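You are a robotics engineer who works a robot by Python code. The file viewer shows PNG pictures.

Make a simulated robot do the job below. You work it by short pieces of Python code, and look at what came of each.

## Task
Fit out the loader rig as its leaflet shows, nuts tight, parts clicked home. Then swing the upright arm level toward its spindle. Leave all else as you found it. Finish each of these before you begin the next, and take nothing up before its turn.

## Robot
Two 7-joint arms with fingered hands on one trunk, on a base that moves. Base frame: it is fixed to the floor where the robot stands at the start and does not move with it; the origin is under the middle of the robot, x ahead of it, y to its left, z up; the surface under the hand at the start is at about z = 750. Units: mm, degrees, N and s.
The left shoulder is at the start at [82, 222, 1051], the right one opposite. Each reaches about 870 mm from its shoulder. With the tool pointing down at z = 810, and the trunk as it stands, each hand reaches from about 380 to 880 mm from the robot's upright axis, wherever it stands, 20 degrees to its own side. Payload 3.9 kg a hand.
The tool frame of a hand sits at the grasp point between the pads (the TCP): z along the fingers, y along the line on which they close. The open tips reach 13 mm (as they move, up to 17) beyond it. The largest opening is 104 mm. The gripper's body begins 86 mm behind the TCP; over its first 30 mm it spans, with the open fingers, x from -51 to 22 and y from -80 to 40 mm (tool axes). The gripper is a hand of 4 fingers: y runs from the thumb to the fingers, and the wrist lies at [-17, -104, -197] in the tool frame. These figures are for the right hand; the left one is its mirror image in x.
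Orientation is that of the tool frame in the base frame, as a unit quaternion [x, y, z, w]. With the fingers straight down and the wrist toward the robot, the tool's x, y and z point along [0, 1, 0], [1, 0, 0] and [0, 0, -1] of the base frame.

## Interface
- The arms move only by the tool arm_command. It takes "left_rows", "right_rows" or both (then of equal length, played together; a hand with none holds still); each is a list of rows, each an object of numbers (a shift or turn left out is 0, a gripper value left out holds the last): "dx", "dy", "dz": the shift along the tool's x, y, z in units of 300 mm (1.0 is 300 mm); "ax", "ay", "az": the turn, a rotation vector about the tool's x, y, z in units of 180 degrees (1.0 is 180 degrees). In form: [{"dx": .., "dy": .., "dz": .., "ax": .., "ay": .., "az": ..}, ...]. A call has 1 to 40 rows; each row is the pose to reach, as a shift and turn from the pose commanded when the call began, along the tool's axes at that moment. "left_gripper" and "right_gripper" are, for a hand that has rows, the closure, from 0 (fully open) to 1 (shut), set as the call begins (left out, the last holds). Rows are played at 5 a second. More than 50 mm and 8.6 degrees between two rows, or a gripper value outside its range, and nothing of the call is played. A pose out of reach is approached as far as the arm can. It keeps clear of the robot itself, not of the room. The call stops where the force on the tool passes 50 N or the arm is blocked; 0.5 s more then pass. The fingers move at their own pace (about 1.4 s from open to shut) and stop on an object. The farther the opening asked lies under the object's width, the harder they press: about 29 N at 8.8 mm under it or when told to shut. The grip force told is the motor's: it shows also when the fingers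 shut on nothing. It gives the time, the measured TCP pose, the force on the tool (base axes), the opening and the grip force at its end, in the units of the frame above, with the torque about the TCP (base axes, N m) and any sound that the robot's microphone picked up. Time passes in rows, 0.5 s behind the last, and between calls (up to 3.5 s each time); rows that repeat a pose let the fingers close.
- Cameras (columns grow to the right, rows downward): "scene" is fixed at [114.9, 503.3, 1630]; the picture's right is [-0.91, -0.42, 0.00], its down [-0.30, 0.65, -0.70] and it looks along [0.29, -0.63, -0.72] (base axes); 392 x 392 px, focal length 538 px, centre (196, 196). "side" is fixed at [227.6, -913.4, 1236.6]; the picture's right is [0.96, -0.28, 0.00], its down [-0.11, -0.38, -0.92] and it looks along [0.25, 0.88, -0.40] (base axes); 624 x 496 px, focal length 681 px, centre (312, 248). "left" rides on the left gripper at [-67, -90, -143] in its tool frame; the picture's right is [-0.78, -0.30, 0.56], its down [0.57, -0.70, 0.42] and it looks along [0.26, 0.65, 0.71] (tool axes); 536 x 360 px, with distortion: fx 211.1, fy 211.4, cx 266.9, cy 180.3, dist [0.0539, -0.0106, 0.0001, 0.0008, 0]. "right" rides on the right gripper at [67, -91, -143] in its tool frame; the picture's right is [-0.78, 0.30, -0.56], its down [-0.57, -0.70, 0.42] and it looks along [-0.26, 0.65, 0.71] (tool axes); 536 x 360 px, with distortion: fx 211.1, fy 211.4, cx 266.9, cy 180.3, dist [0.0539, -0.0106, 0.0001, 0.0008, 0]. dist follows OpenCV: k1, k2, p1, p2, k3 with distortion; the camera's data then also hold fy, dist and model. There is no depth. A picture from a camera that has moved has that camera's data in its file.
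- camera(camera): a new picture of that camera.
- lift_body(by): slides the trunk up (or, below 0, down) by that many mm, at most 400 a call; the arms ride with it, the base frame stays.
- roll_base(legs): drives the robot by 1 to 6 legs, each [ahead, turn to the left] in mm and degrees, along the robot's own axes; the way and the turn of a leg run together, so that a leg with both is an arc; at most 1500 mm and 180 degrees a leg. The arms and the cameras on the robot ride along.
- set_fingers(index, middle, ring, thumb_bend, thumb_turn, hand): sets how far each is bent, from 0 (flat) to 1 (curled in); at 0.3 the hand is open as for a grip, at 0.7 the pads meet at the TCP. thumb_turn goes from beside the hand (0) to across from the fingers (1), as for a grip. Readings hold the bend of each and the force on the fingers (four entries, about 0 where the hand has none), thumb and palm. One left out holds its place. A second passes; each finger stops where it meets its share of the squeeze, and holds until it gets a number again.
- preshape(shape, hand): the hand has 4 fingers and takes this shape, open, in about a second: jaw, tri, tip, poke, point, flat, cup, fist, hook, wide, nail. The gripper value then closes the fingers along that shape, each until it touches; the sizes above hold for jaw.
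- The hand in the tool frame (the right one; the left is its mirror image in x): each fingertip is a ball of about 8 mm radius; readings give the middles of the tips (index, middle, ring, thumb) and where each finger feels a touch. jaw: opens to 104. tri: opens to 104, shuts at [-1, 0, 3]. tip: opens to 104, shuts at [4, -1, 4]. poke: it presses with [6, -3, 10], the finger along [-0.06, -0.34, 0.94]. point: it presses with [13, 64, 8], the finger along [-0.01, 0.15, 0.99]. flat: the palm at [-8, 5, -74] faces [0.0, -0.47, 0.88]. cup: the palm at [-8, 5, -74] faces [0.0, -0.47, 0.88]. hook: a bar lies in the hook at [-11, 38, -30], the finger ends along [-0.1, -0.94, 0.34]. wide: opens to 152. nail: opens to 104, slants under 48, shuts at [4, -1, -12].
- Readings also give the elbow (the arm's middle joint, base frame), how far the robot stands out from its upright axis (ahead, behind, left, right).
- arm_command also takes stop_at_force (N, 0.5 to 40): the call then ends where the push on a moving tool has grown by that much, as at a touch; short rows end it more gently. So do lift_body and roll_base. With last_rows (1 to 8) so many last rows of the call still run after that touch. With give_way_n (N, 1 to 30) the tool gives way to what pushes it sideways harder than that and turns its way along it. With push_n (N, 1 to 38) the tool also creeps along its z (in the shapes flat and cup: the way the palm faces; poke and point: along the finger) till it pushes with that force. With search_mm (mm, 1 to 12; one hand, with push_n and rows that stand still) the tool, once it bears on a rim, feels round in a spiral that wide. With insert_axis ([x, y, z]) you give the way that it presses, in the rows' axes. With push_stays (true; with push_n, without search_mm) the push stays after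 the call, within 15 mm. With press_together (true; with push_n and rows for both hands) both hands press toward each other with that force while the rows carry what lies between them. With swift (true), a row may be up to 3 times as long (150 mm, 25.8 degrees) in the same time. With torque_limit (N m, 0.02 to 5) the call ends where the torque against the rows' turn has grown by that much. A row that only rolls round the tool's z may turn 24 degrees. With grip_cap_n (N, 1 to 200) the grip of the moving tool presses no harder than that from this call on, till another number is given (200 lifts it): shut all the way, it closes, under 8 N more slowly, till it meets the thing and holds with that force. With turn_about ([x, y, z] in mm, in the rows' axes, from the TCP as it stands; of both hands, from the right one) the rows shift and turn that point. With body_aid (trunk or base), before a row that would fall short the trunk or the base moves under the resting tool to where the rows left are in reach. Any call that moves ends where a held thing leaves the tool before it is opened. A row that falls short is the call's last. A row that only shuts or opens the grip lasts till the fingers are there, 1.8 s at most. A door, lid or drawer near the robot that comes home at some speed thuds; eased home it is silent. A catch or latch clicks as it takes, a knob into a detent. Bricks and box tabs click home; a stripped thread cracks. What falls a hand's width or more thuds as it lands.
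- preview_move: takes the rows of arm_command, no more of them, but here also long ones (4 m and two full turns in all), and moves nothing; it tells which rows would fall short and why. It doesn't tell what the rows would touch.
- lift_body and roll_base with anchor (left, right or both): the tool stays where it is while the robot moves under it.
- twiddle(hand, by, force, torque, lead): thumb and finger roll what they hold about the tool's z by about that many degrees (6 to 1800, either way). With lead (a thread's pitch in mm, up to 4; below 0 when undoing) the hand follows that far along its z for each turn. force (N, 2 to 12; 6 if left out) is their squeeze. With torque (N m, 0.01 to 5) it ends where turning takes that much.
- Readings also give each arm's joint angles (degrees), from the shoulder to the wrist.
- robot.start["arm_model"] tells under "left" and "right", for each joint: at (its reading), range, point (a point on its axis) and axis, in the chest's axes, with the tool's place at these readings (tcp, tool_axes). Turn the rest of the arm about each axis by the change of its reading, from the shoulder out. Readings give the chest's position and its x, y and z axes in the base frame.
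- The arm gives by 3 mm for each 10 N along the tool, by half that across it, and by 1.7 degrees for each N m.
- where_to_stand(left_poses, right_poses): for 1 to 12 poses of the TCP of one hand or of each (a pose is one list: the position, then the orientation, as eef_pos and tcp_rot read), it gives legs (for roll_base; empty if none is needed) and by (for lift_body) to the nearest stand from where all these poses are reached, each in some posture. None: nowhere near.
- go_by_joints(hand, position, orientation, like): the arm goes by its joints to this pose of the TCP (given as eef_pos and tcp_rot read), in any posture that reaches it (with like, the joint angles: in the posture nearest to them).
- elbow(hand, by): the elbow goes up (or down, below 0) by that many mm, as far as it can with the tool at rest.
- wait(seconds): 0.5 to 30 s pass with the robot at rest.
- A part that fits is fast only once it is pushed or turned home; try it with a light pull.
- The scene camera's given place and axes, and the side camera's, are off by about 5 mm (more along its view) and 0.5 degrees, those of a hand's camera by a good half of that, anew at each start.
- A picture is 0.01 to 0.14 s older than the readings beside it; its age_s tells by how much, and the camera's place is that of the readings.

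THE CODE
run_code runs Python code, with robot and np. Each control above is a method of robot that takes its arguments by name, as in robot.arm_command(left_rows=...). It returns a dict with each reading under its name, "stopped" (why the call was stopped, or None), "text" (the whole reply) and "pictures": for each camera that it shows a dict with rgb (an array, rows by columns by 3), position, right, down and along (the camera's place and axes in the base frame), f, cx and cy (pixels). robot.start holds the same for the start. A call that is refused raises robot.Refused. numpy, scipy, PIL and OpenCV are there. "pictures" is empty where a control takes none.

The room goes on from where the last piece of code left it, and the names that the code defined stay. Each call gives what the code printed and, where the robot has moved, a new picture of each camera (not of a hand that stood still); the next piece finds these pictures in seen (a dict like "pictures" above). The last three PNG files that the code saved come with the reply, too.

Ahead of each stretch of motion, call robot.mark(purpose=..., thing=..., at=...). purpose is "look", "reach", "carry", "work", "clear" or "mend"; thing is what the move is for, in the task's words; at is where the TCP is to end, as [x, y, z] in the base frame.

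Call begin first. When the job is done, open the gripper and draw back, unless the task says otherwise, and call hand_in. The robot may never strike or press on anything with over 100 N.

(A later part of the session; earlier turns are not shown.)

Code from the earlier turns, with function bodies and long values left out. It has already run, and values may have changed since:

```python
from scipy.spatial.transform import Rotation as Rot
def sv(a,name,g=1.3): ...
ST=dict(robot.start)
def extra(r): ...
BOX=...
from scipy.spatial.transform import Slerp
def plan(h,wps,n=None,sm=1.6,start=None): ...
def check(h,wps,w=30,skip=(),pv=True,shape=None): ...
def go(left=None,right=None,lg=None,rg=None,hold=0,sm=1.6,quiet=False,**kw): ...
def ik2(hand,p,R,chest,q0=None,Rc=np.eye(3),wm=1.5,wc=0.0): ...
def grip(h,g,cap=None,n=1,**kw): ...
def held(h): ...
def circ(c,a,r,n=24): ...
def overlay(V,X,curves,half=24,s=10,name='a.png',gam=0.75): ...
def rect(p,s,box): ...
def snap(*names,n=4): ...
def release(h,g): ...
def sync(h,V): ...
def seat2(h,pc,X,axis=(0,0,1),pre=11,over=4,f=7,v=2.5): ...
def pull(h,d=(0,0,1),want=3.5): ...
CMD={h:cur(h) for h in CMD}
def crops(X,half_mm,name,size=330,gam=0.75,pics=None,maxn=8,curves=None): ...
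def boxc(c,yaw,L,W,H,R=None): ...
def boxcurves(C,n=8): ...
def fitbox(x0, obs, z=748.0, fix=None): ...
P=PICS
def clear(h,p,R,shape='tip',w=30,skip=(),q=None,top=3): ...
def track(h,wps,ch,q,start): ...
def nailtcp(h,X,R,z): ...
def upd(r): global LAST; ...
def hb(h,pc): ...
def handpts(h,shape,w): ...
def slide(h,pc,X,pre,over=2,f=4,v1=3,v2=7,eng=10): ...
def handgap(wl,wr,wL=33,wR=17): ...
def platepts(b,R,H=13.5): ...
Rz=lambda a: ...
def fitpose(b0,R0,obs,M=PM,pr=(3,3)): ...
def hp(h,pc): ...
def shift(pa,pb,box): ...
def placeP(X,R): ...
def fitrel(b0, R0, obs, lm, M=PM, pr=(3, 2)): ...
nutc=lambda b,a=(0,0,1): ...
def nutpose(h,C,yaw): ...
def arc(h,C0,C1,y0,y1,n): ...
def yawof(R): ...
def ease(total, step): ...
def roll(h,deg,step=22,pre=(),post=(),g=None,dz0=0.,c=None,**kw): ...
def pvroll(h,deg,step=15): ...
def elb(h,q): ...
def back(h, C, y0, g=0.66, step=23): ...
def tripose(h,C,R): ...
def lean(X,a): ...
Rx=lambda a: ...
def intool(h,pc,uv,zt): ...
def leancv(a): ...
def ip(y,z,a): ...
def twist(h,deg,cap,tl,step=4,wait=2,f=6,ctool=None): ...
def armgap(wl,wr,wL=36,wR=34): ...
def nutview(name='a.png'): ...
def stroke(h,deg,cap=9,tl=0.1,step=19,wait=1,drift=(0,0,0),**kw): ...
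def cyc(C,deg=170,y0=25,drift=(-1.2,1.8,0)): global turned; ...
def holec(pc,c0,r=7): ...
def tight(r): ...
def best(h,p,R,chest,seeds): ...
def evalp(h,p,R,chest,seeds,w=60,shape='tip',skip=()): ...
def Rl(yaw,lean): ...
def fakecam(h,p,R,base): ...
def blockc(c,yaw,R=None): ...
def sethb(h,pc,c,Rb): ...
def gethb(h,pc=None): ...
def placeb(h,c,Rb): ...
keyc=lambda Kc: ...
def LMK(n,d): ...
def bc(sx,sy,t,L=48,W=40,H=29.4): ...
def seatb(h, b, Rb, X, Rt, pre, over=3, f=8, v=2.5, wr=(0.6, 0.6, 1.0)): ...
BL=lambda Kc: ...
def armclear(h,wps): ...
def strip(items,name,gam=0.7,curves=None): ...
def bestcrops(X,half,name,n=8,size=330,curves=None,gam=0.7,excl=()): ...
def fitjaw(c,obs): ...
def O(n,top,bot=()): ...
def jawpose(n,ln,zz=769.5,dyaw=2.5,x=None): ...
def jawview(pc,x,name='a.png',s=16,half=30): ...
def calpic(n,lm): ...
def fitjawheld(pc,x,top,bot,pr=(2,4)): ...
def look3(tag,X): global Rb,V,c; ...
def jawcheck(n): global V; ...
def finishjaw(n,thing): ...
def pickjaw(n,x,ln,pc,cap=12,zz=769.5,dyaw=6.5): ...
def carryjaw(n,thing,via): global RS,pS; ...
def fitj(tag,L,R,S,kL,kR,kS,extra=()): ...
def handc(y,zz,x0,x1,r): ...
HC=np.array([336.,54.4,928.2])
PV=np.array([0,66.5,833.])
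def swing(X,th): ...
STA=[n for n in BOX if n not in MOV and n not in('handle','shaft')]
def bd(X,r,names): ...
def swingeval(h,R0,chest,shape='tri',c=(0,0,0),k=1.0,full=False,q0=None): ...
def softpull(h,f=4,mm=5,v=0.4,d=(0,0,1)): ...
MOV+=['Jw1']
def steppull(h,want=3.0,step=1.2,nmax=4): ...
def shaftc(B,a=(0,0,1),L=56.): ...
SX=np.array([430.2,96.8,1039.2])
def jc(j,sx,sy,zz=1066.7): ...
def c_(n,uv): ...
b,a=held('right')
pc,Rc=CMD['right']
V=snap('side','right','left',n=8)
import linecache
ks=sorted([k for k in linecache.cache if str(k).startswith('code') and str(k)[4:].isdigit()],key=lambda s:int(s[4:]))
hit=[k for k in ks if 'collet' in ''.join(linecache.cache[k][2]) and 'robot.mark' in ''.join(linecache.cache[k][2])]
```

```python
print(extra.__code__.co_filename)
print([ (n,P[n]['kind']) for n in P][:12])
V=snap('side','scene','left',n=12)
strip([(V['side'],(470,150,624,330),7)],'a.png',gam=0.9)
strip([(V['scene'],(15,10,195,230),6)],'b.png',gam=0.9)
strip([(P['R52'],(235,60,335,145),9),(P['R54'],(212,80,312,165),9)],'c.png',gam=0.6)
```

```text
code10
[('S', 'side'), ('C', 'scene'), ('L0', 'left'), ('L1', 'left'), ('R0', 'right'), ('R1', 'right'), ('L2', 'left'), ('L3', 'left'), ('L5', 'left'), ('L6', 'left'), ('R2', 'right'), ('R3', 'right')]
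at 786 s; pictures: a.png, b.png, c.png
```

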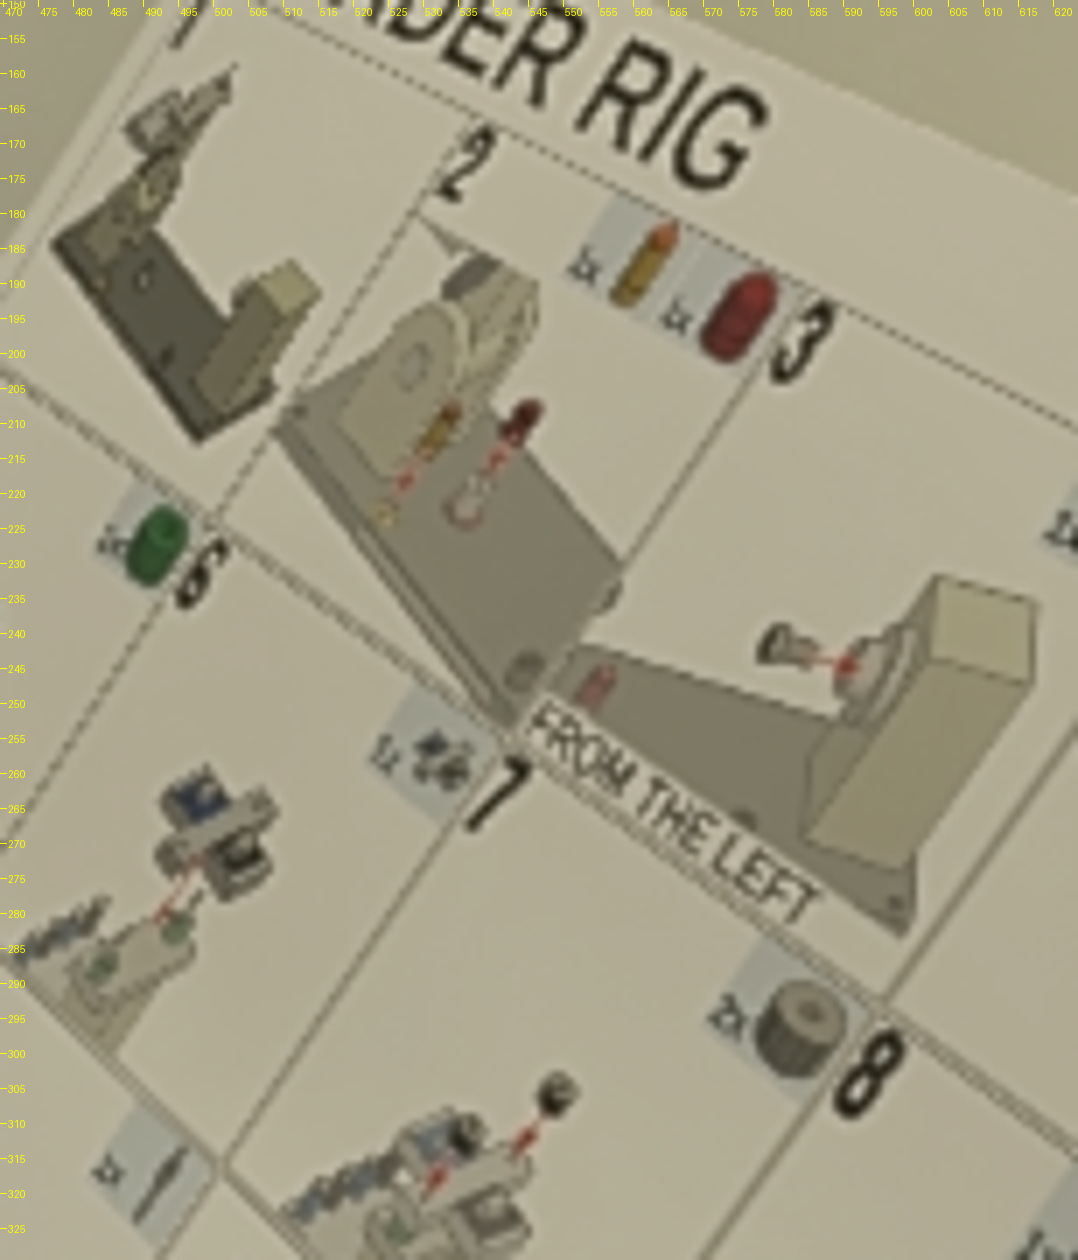

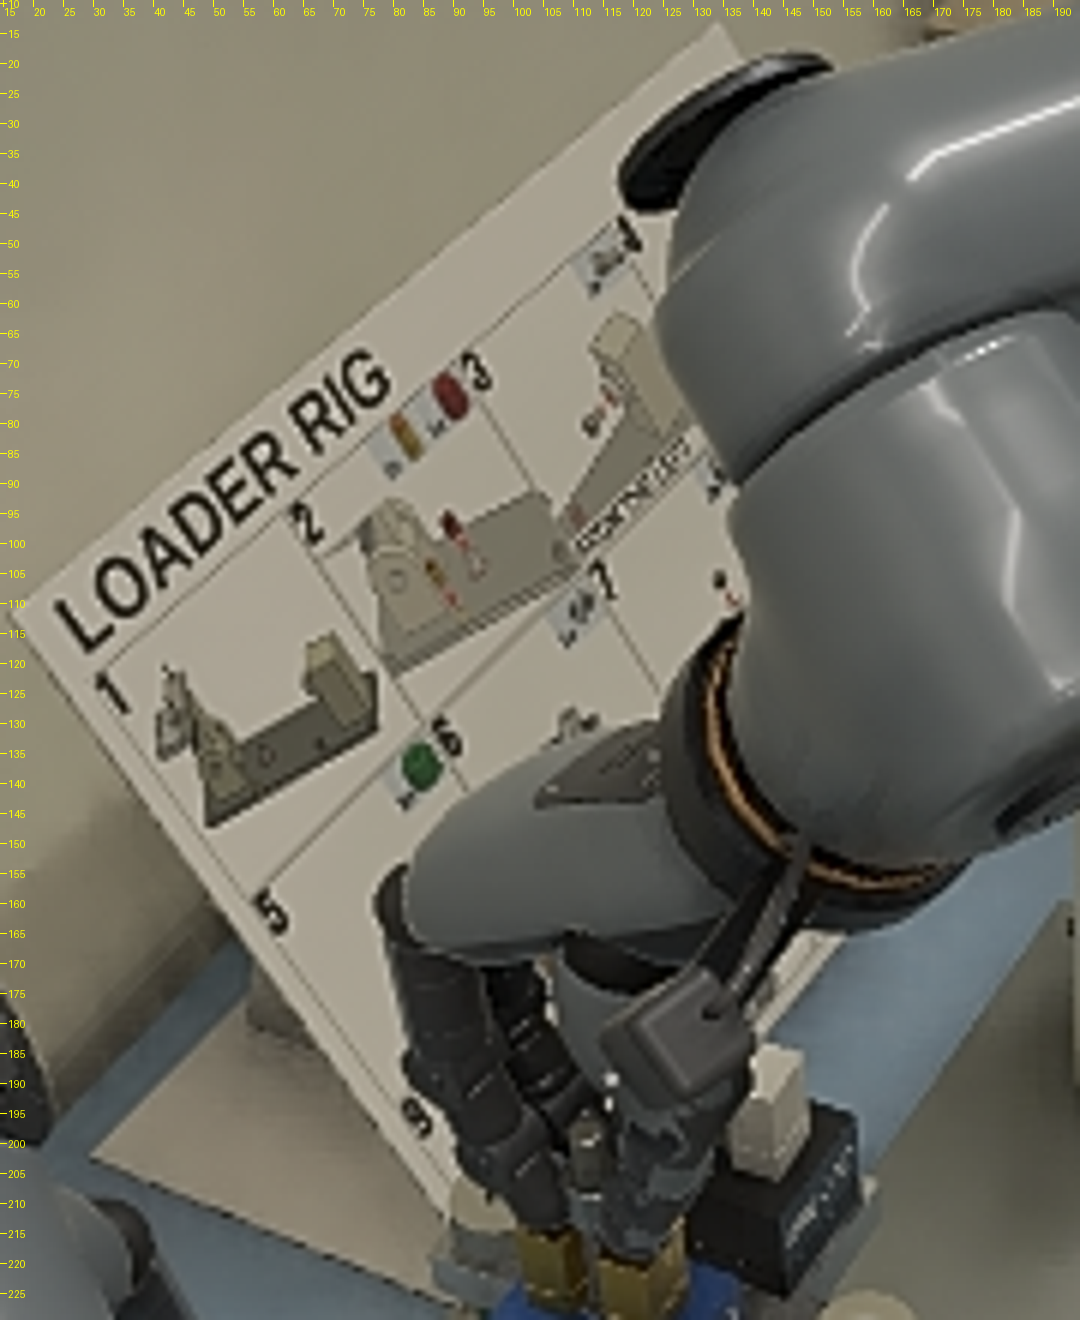

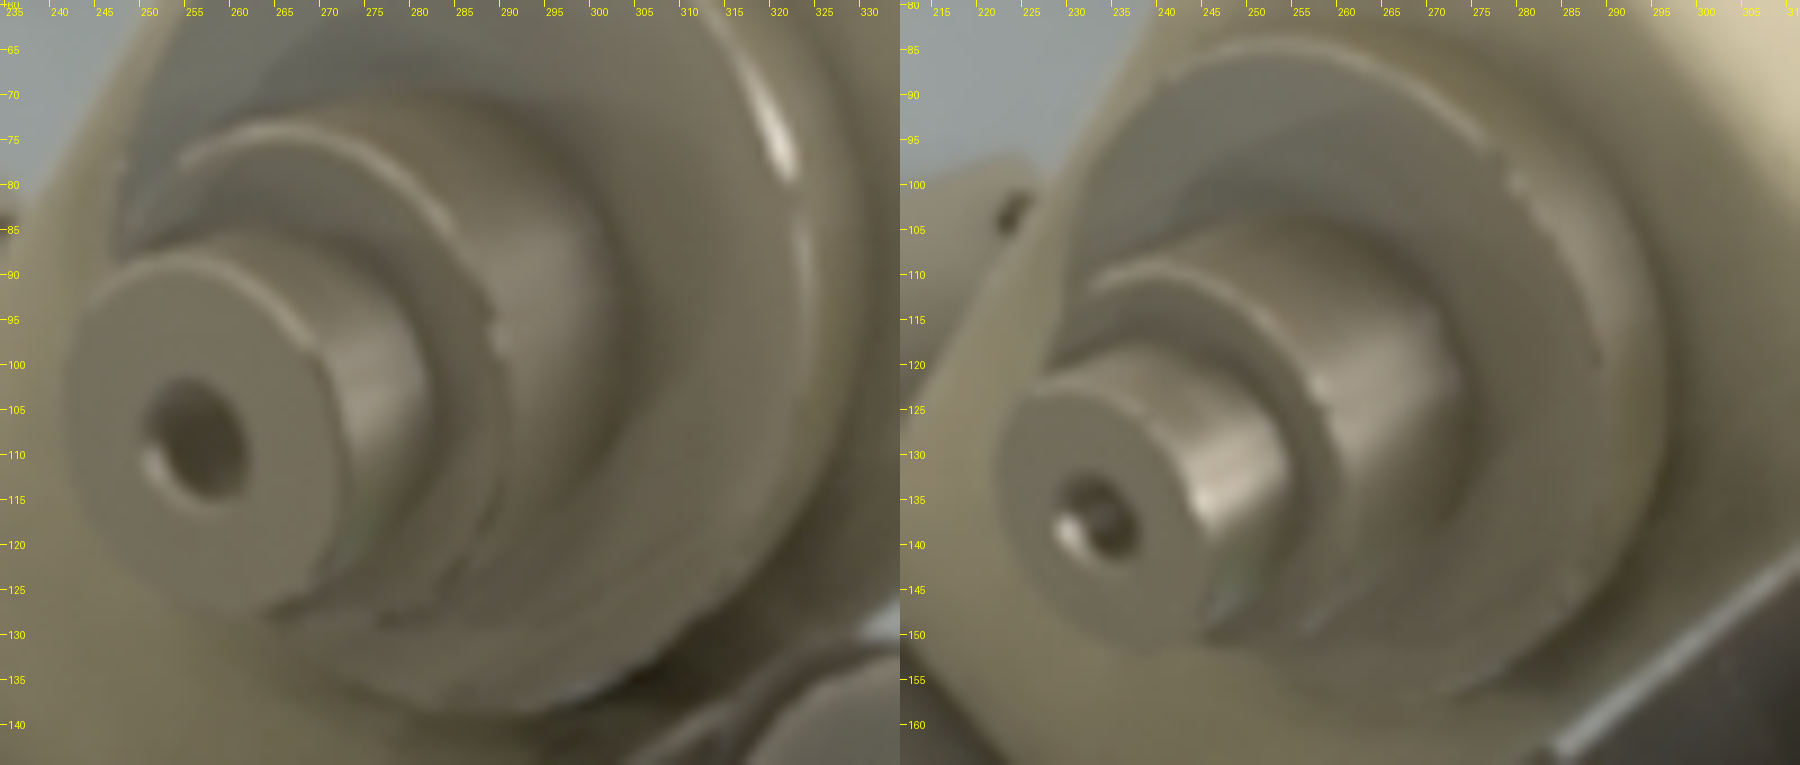

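```python
BOX.pop('shaft',None);BOX['shaftOn']=((423,89.5,1039),(437.5,104,1096))
print(STA.keys() if hasattr(STA,'keys') else STA);print(MOV.keys() if hasattr(MOV,'keys') else MOV)
print(BOX['handle'],HC,PV)
ch=ST['chest position'];q0=ST['right_joint angles']
for lean in (20,25,32,40):
  for rx in(-12,-5,3):
    R0=Rx(rx)*Rl(-90,lean)
    print(lean,rx,swingeval('right',R0,ch,'tri',c=(-0.6,0,1.4),full=True,q0=[128,11,-111,82,-74,96,-2]))
```

```text
['plate', 'brN', 'brF', 'head', 'flange', 'nose', 'ped', 'table', 'lamp', 'holder', 'collet']
['arm', 'top', 'studN', 'studF', 'side', 's1', 's2', 's3', 's4', 'gF', 'gN', 'bar', 'wing', 'LOADon', 'LOADk', 'UNon', 'UNk', 'Jb1', 'Jb2', 'Jw2', 'Jw1']
((317, 40, 916), (400, 64, 940)) [336.   54.4 928.2] [  0.   66.5 833. ]
20 -12 (13, (18, 'lamp'), (22, 'top'), 269, [[128, 6, -113, 75, -70, 102, -11], [125, 29, -110, 97, -75, 84, -1], [115, 51, -107, 113, -86, 65, 3], [99, 68, -106, 121, -95, 42, -1], [75, 75, -101, 118, -85, 17, -24]])
20 -5 (18, (15, 'plate'), (25, 'top'), 284, [[128, 12, -111, 80, -71, 97, -7], [122, 35, -108, 101, -77, 79, 0], [111, 56, -106, 116, -88, 60, 2], [94, 72, -105, 121, -94, 35, -5], [58, 76, -88, 116, -73, 15, -44]])
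20 3 (23, (9, 'plate'), (26, 'top'), 301, [[126, 18, -109, 85, -72, 92, -4], [119, 41, -106, 105, -80, 74, 2], [107, 62, -104, 119, -89, 53, 1], [87, 76, -103, 121, -90, 27, -13], [35, 73, -69, 114, -61, 17, -63]])
25 -12 (14, (19, 'lamp'), (25, 'top'), 264, [[130, 6, -113, 77, -72, 101, -6], [126, 28, -110, 99, -78, 83, 5], [117, 49, -108, 115, -90, 65, 11], [102, 66, -107, 123, -103, 42, 12], [84, 73, -107, 120, -107, 15, 5]])
25 -5 (19, (15, 'plate'), (28, 'top'), 278, [[129, 11, -111, 82, -73, 96, -3], [124, 33, -108, 103, -80, 79, 7], [113, 55, -107, 118, -92, 59, 11], [97, 71, -106, 124, -103, 36, 10], [74, 75, -103, 118, -90, 7, -16]])
25 3 (20, (9, 'plate'), (29, 'side'), 295, [[128, 18, -109, 88, -74, 91, 1], [121, 40, -106, 107, -83, 73, 9], [109, 61, -105, 121, -95, 53, 11], [91, 74, -105, 124, -103, 27, 6], [89, 70, -119, 117, -116, -8, 19]])
32 -12 (16, (19, 'lamp'), (27, 'top'), 255, [[131, 5, -114, 81, -75, 99, 1], [128, 26, -111, 101, -82, 83, 13], [119, 46, -109, 117, -95, 65, 23], [104, 63, -108, 126, -113, 45, 29], [80, 72, -99, 126, -131, 25, 34]])
32 -5 (17, (17, 'lamp'), (29, 'side'), 268, [[131, 10, -112, 85, -76, 95, 5], [126, 31, -109, 105, -84, 78, 16], [116, 51, -108, 120, -98, 60, 24], [100, 68, -107, 127, -117, 39, 30], [71, 75, -94, 125, -133, 18, 33]])
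32 3 (16, (11, 'plate'), (29, 'side'), 285, [[129, 16, -110, 90, -77, 90, 9], [123, 37, -107, 109, -87, 73, 19], [112, 57, -107, 123, -102, 54, 26], [93, 72, -104, 128, -120, 32, 30], [61, 76, -88, 122, -130, 9, 27]])
40 -12 (13, (18, 'lamp'), (29, 'side'), 245, [[133, 3, -114, 84, -79, 98, 9], [130, 22, -112, 103, -85, 83, 23], [122, 41, -111, 119, -100, 67, 36], [107, 58, -110, 129, -122, 51, 48], [81, 69, -99, 131, -147, 36, 57]])
40 -5 (12, (16, 'lamp'), (29, 'side'), 257, [[132, 8, -112, 88, -79, 94, 13], [128, 27, -110, 107, -88, 79, 27], [119, 46, -110, 122, -104, 63, 39], [102, 63, -107, 131, -128, 47, 50], [71, 72, -92, 131, -152, 30, 57]])
40 3 (9, (15, 'lamp'), (29, 'side'), 273, [[131, 13, -110, 93, -81, 90, 17], [126, 33, -109, 111, -91, 74, 30], [115, 52, -108, 125, -110, 58, 42], [95, 68, -104, 132, -134, 41, 52], [57, 74, -81, 129, -155, 23, 56]])
at 786 s; pictures: none, as the robot has not moved
```

```python
R0=Rx(-8)*Rl(-90,27);cH=np.array([-0.6,0,1.4]);pG=HC-R0.apply(cH);tz=R0.apply([0,0,1]);print(pG,tz)
print(swingeval('right',R0,ch,'tri',c=cH,full=True,q0=[128,11,-111,82,-74,96,-2]))
pc,Rc=CMD['right']
Rmid=Slerp([0,1],Rot.concatenate([Rc,R0]))
pPre=pG-tz*38
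wr=[(pc+np.array([0,0.5,36]),Rc,12),(np.array([385,92,1122.]),Rmid(0.2)),(np.array([322,80,1075.]),Rmid(0.6)),(pG-tz*75,R0),(pPre,R0,22)]
check('right',wr,w=40,skip=())
print(armclear('right',wr));print(armgap([(CMD['left'][0],CMD['left'][1])],wr,33,40))
q=np.array(q0,float)
for p,R in plan('right',wr):
    q,e,m=ik2('right',p,R,np.array(ch),q);print(p.round(),q.round(),round(m),clear('right',p,R,'tri',40,(),q,2))
```

```text
[335.89901721  54.61151576 929.70501281] [ 0.4539905  -0.12400414 -0.88233531]
(17, (18, 'lamp'), (27, 'top'), 269, [[130, 9, -112, 81, -73, 98, -2], [125, 30, -109, 102, -80, 80, 8], [115, 52, -108, 117, -93, 62, 15], [100, 68, -107, 125, -107, 39, 16], [80, 74, -104, 121, -114, 13, 13]])
right 18 rows; q end [ 136.   10. -112.   84.  -68.   98.   -3.] err 0.0 min margin 15 [(9.4, 'shaftOn', 0, [0, -28, 2]), (9.6, 'Jb2', 0, [0, -28, 2]), (10.5, 'Jb1', 0, [-11, 28, 4]), (12.9, 'handle', 17, [-11, 28, 4])]
every row is in reach
right fingertips at the last pose, as now bent (base frame): [[327.0, 49.0, 964.0], [310.0, 51.0, 955.0], [262.0, 68.0, 1006.0], [319.0, 71.0, 959.0]]
[(171, 'shaftOn'), (179, 'shaftOn'), (189, 'shaftOn'), (199, 'shaftOn'), (210, 'shaftOn'), (221, 'shaftOn'), (227, 'shaftOn'), (229, 'shaftOn'), (230, 'shaftOn'), (228, 'shaftOn'), (222, 'shaftOn'), (210, 'shaftOn'), (197, 'shaftOn'), (185, 'shaftOn'), (172, 'shaftOn'), (158, 'shaftOn'), (145, 'shaftOn'), (141, 'shaftOn')]
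[ 81.  82.  83.  85.  91.  95.  99. 104. 106. 110. 113. 117. 112. 104. 100. 104. 112. 116.]
[ 431.   96. 1086.] [ 120.   34.  -86.   75.  -92.   83. -103.] 32 [(9.4, 'shaftOn', [0, -28, 2]), (9.6, 'Jb2', [0, -28, 2])]
[ 431.   96. 1096.] [ 121.   34.  -87.   74.  -91.   83. -104.] 32 [(9.4, 'shaftOn', [0, -28, 2]), (18.4, 'Jb2', [0, -28, 2])]
[ 431.   96. 1107.] [ 123.   34.  -87.   73.  -89.   83. -105.] 32 [(11.6, 'shaftOn', [0, -28, 2]), (29.3, 'Jb1', [-11, 28, 4])]
[ 427.   96. 1117.] [ 124.   34.  -88.   73.  -89.   84. -104.] 31 [(15.2, 'shaftOn', [-11, 28, 4]), (37.8, 'Jb1', [-11, 28, 4])]
[ 411.   95. 1120.] [127.  35. -89.  77. -88.  86. -96.] 29 [(12.8, 'shaftOn', [7, 28, 4]), (41.9, 'Jb1', [7, 28, 4])]
[ 392.   93. 1120.] [130.  35. -91.  80. -88.  89. -86.] 26 [(14.2, 'shaftOn', [7, 28, 4]), (42.7, 'Jb2', [7, 28, 4])]
[ 375.   90. 1115.] [133.  34. -93.  84. -87.  91. -76.] 24 [(18.8, 'shaftOn', [7, 28, 4]), (39.2, 'Jb2', [7, 28, 4])]
[ 361.   87. 1104.] [135.  33. -95.  86. -86.  93. -66.] 22 [(29.3, 'shaftOn', [7, 28, 4]), (37.4, 'Jb2', [7, 28, 4])]
[ 347.   85. 1094.] [137.  31. -97.  88. -84.  95. -56.] 20 [(42.8, 'Jb2', [7, 28, 4]), (44.7, 'shaftOn', [7, 28, 4])]
[ 334.   82. 1084.] [139.  29. -99.  89. -81.  97. -47.] 18 [(52.9, 'Jw1', [7, 28, 4]), (53.7, 'studN', [-11, 28, 4])]
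[ 323.   79. 1071.] [ 141.   26. -101.   90.  -78.   98.  -38.] 17 [(46.4, 'studN', [7, 28, 4]), (58.1, 'bar', [7, 28, 4])]
[ 317.   76. 1055.] [ 141.   23. -103.   89.  -76.   99.  -30.] 16 [(37.3, 'studN', [7, 28, 4]), (46.7, 'bar', [7, 28, 4])]
[ 312.   72. 1037.] [ 141.   20. -105.   88.  -73.  100.  -22.] 15 [(33.3, 'studN', [7, 28, 4]), (38.1, 'bar', [7, 28, 4])]
[ 308.   69. 1020.] [ 141.   16. -107.   87.  -70.  100.  -14.] 15 [(36.9, 'bar', [7, 28, 4]), (37.9, 'studN', [7, 28, 4])]
[ 305.   65. 1002.] [ 140.   13. -109.   86.  -67.  100.   -7.] 15 [(42.2, 'bar', [7, 28, 4]), (45.6, 'studN', [7, 28, 4])]
[308.  62. 984.] [ 139.   12. -111.   85.  -67.  100.   -4.] 15 [(34.8, 'handle', [-11, 28, 4]), (40.6, 'top', [7, 28, 4])]
[316.  60. 969.] [ 137.   10. -112.   84.  -68.   98.   -3.] 17 [(18.3, 'handle', [-11, 28, 4]), (33.3, 'top', [7, 28, 4])]
[319.  59. 963.] [ 136.   10. -112.   84.  -68.   98.   -3.] 17 [(12.9, 'handle', [-11, 28, 4]), (31.2, 'top', [7, 28, 4])]
at 786 s; pictures: scene, side
```

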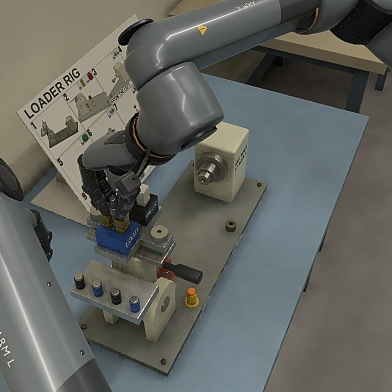

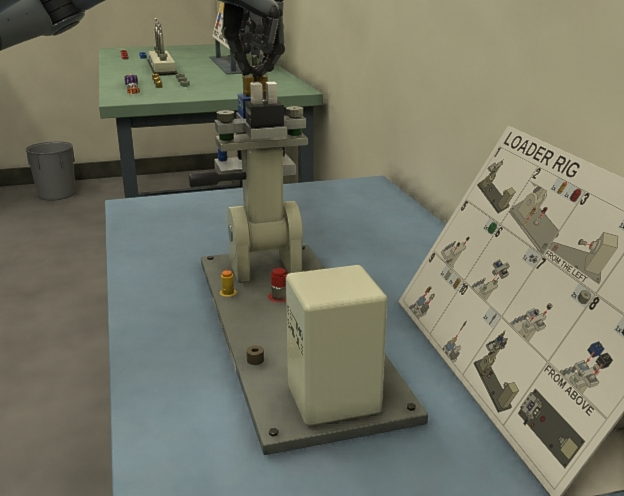

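```python
robot.mark(purpose='clear',thing='shaft',at=[431,96.5,1124])
grip('right',0.82)
pc,Rc=CMD['right']
wr=[(pc+np.array([-0.3,0.7,41]),Rc,12),(np.array([385,92,1125.]),Rmid(0.2)),(np.array([322,80,1075.]),Rmid(0.6)),(pG-tz*75,R0),(pPre,R0,22)]
robot.mark(purpose='reach',thing="upright arm's handle",at=pG.round(1).tolist())
r=go(right=wr,rg=0.62)
V=snap('side','right','left','scene',n=8)
P['S60']=V['side'];P['R60']=V['right'];P['L60']=V['left'];P['C60']=V['scene']
hc=[circ(np.array([x_,HC[1],HC[2]]),np.array([1.,0,0]),10,16) for x_ in(318,357)]
overlay({k:V[k] for k in('side','right','scene')},HC,hc,half=30,s=10)
strip([(V['side'],(212,44,312,156),9),(V['left'],(255,50,355,150),9)],'b.png',gam=0.7)
print(shift(P['S3'],V['side'],(250,140,284,220)),ST['right_fingertips'])
```

```text
right p [ 431.9   95.6 1083. ] z [ 0.004  0.024 -1.   ] y [ 0.983 -0.183 -0.001] F [-0.5, 0.4, -0.8] M [0.01, 0.02, -0.01] w 19.2 gf 0.0 stopped None
   tips [[8.0, 17.1, 4.1], [-10.8, 16.7, 4.5], [-30.4, -6.2, -55.1], [1.2, -19.7, 3.3]] ff [0.0, 0.0, 0.1, 0.1, 0.0, 0.1]
  > right joints allow a turn about the tool's z of: [60.0, -60.0]
right p [318.8  57.2 962.6] z [ 0.458 -0.125 -0.88 ] y [ 0.004 -0.99   0.143] F [-0.5, -0.3, -1.3] M [0.0, -0.03, -0.05] w 38.7 gf 0.0 stopped None
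   err [ 0.2 -2.1 -0.6] [-0.21 -0.24  0.29] q [131.3, 12.0, -107.6, 84.4, -73.7, 102.2, -1.0]
  > right joints allow a turn about the tool's z of: [200.0, -10.0]
(array([0.1 , 0.01], dtype=float32), 0.99) [[8.7, 28.3, 3.1], [-11.5, 27.3, 3.6], [-29.8, -7.3, -54.2], [0.2, -29.3, 3.8]]
at 792 s; pictures: scene, right, side, a.png, b.png
```

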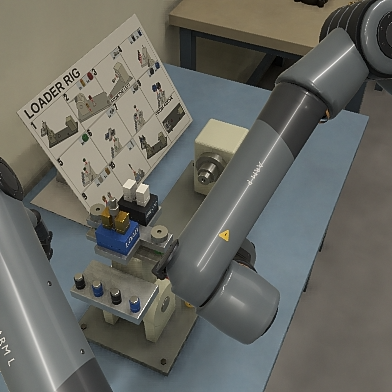

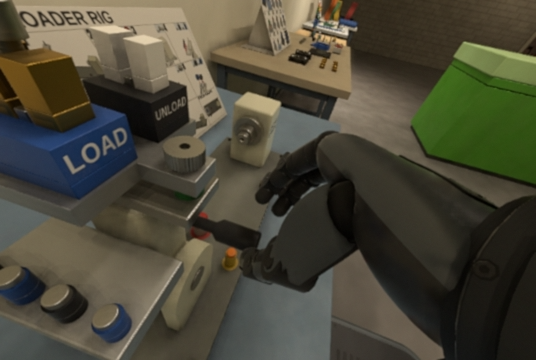

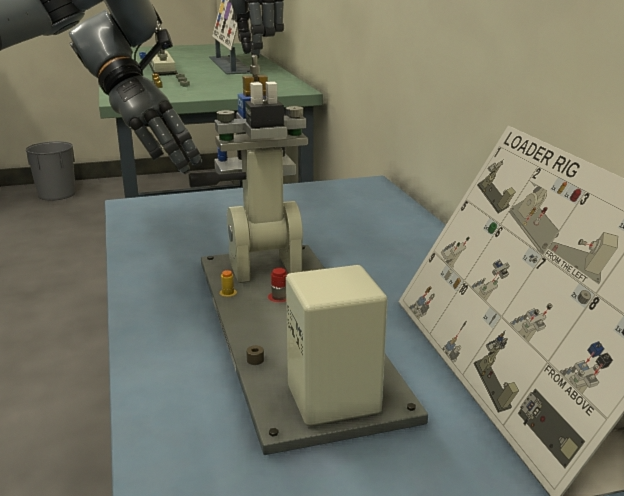

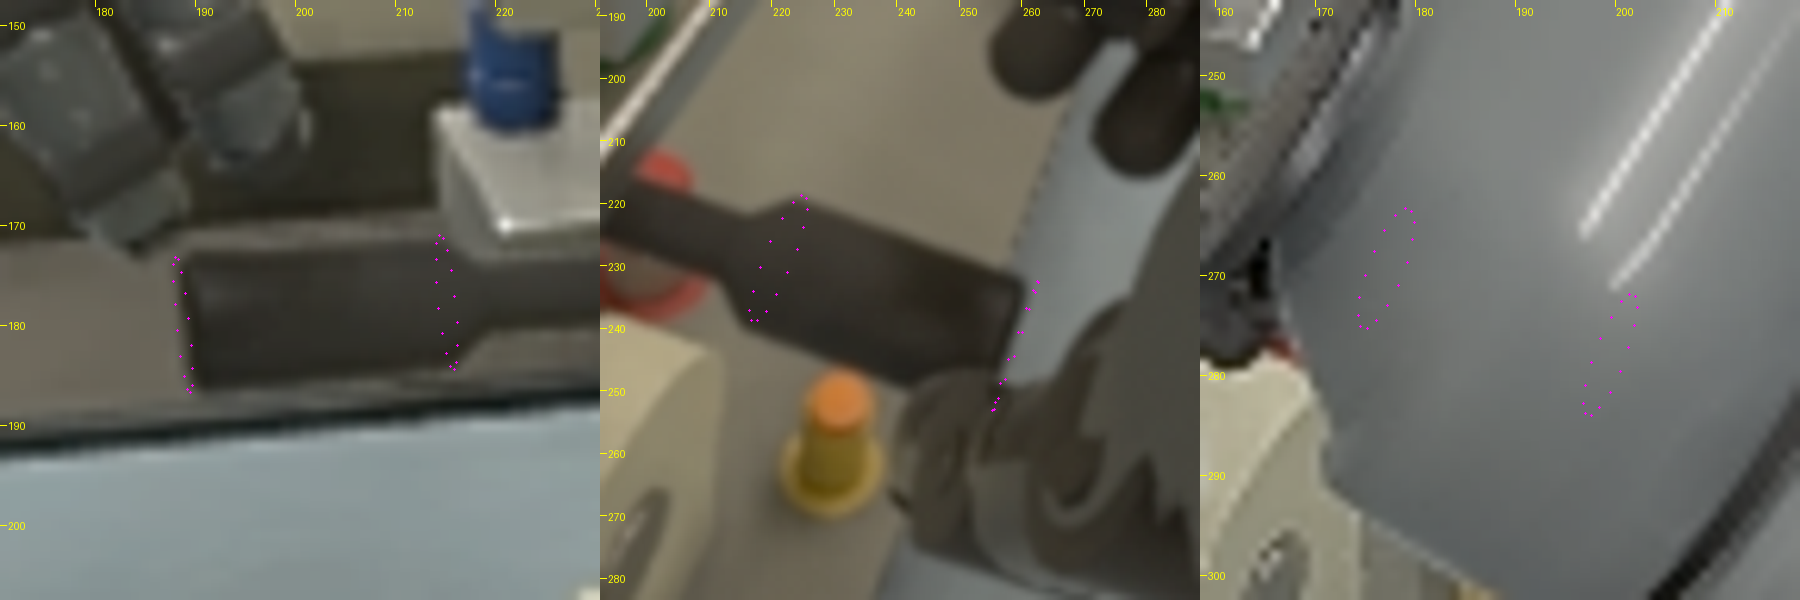

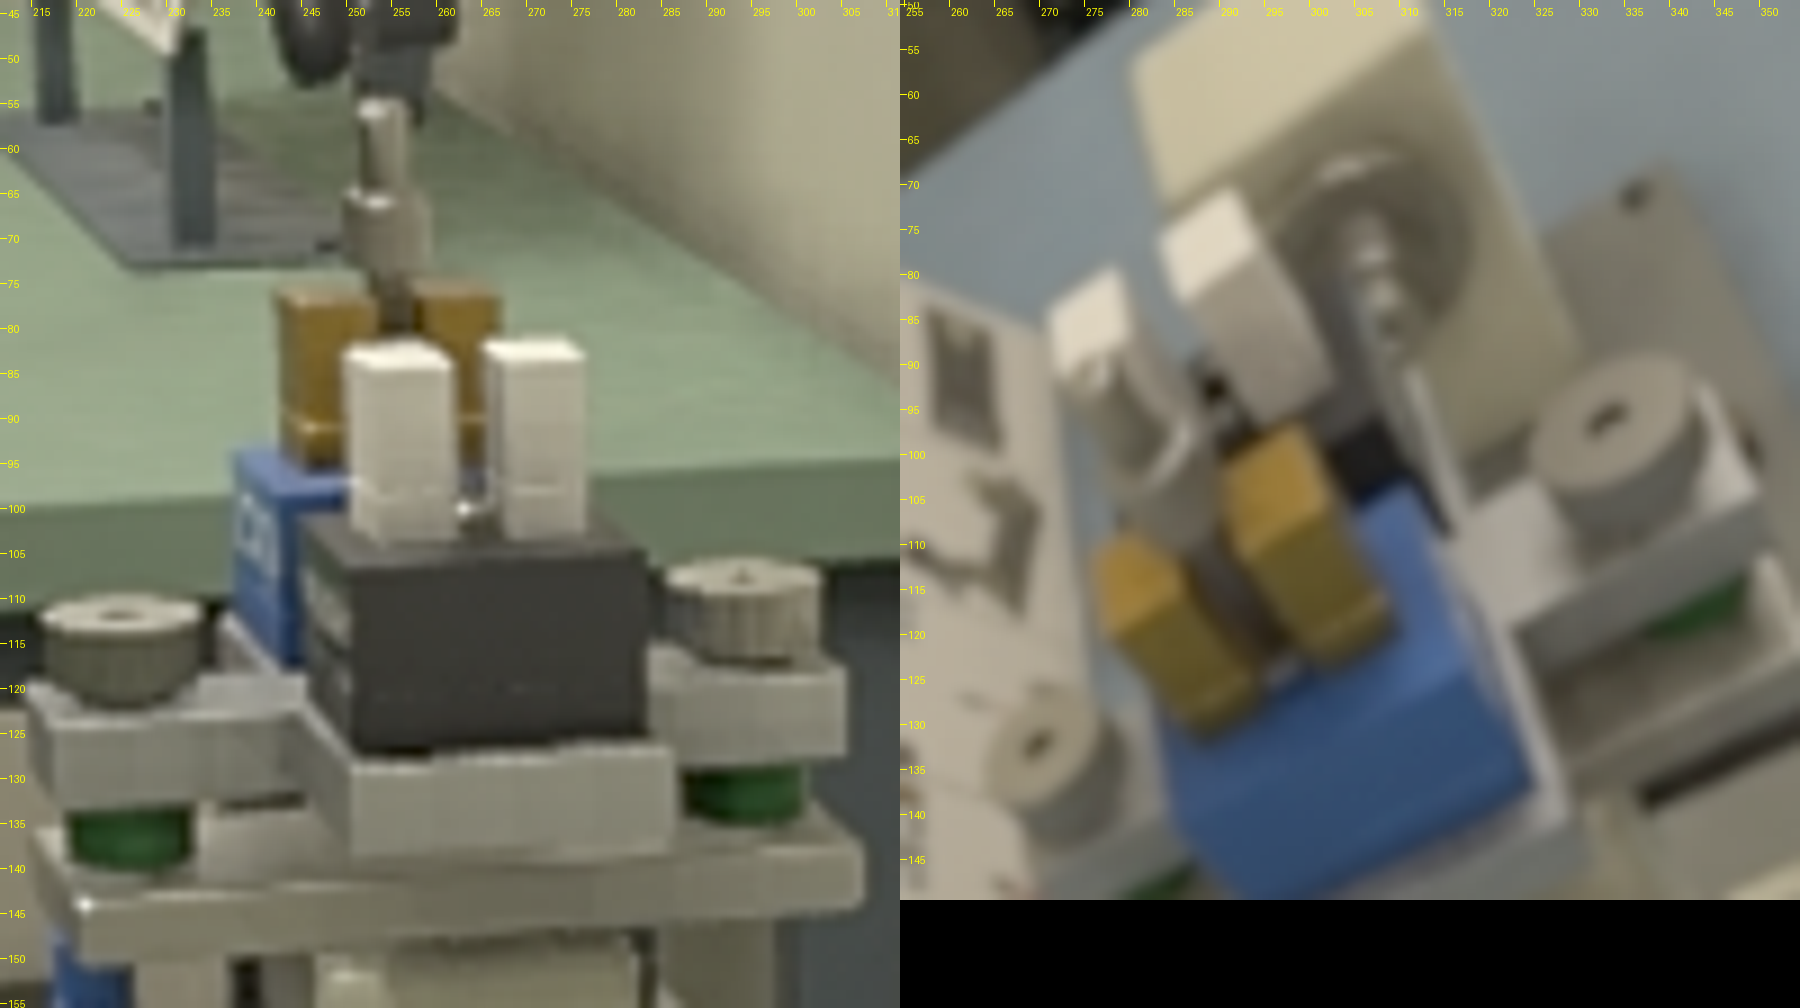

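```python
sv(rect(P['R3'],5,(200,10,425,300)),'a.png',1.35)
sv(rect(P['R3'],12,(320,30,420,130)),'b.png',1.35)
strip([(V['scene'],(60,110,280,385),5)],'c.png',gam=0.8)
```

```text
at 792 s; pictures: a.png, b.png, c.png
```

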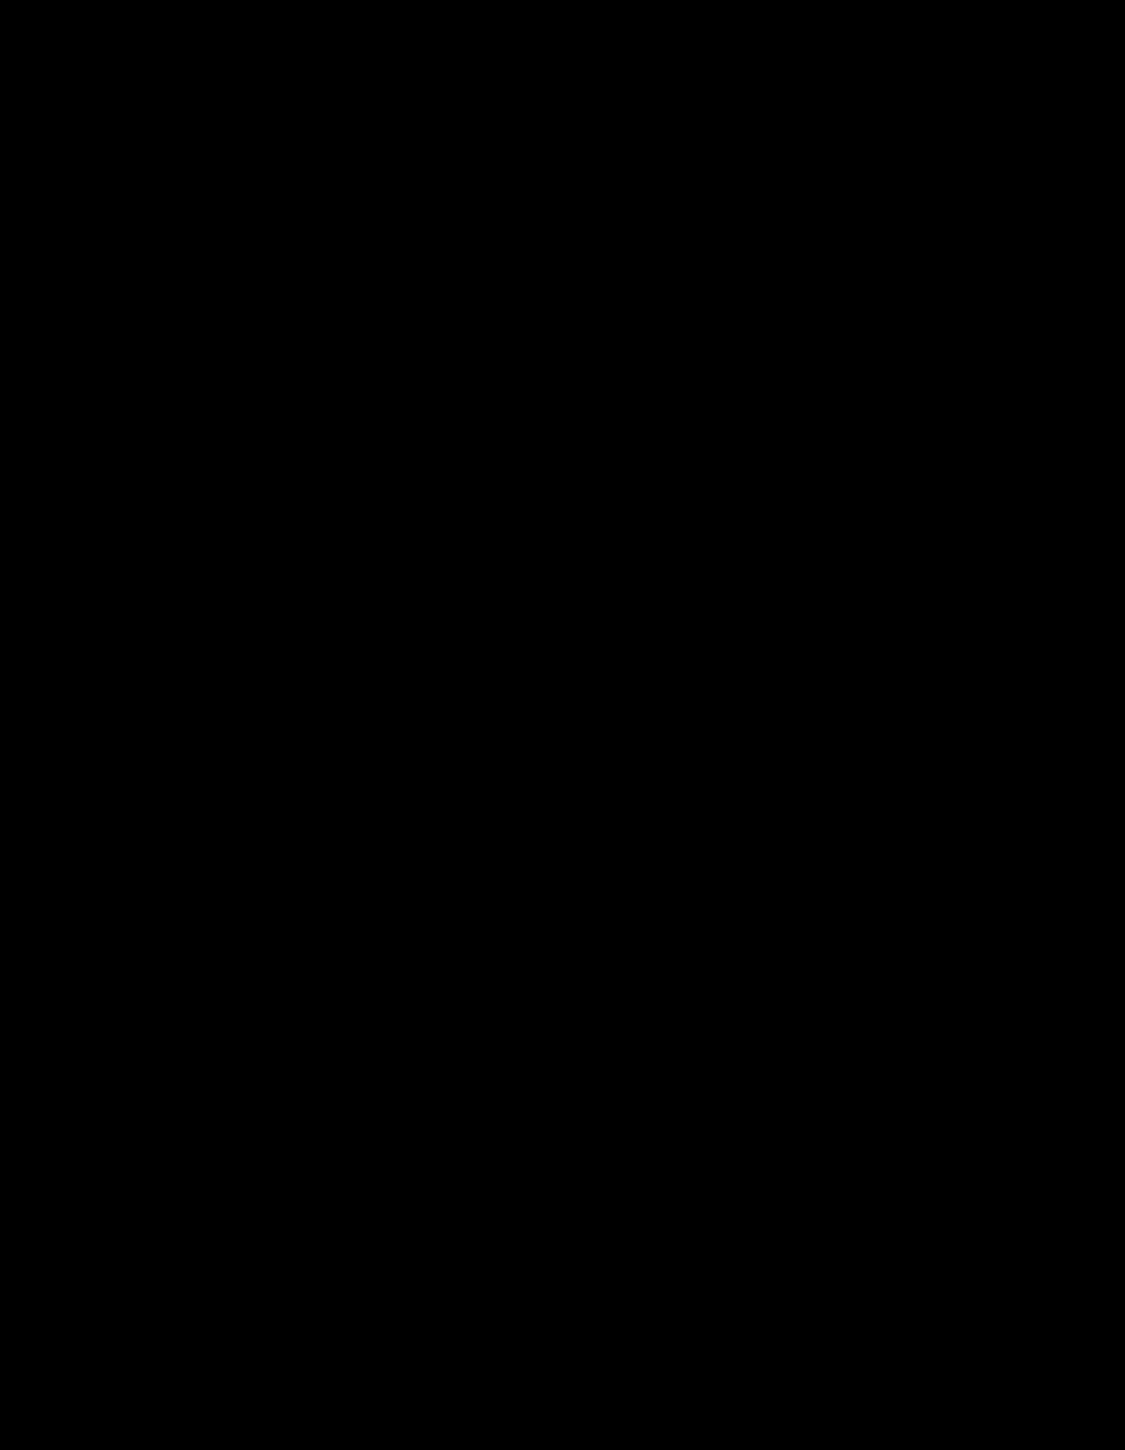

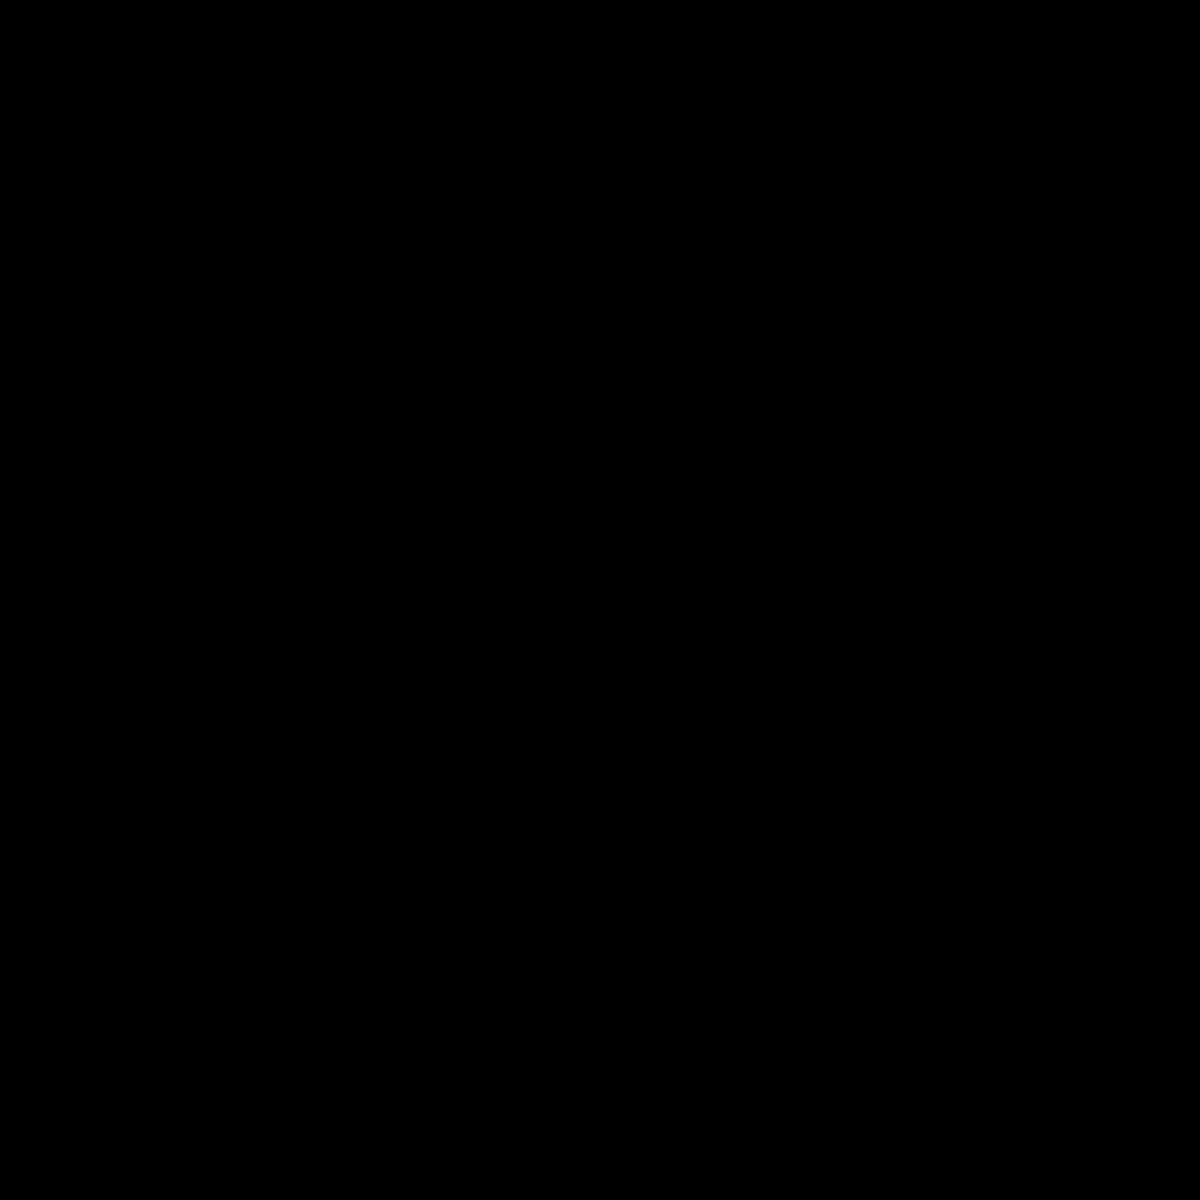

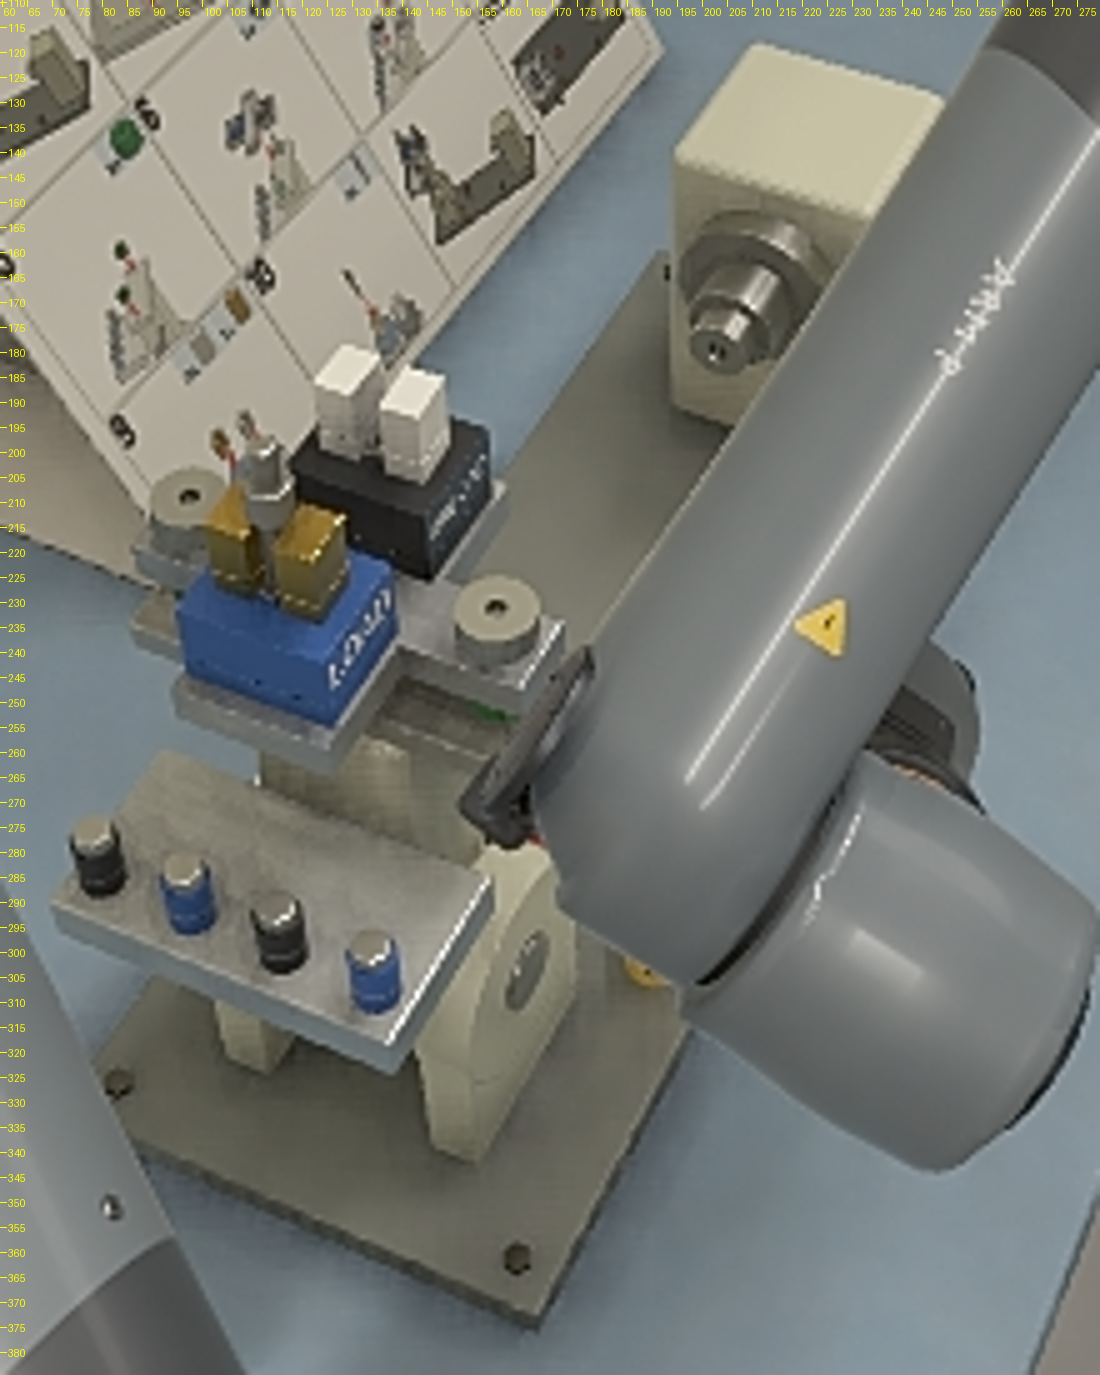

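```python
strip([(P['R3'],(0,0,400,360),4)],'a.png',gam=0.8)
```

```text
at 792 s; pictures: a.png
```

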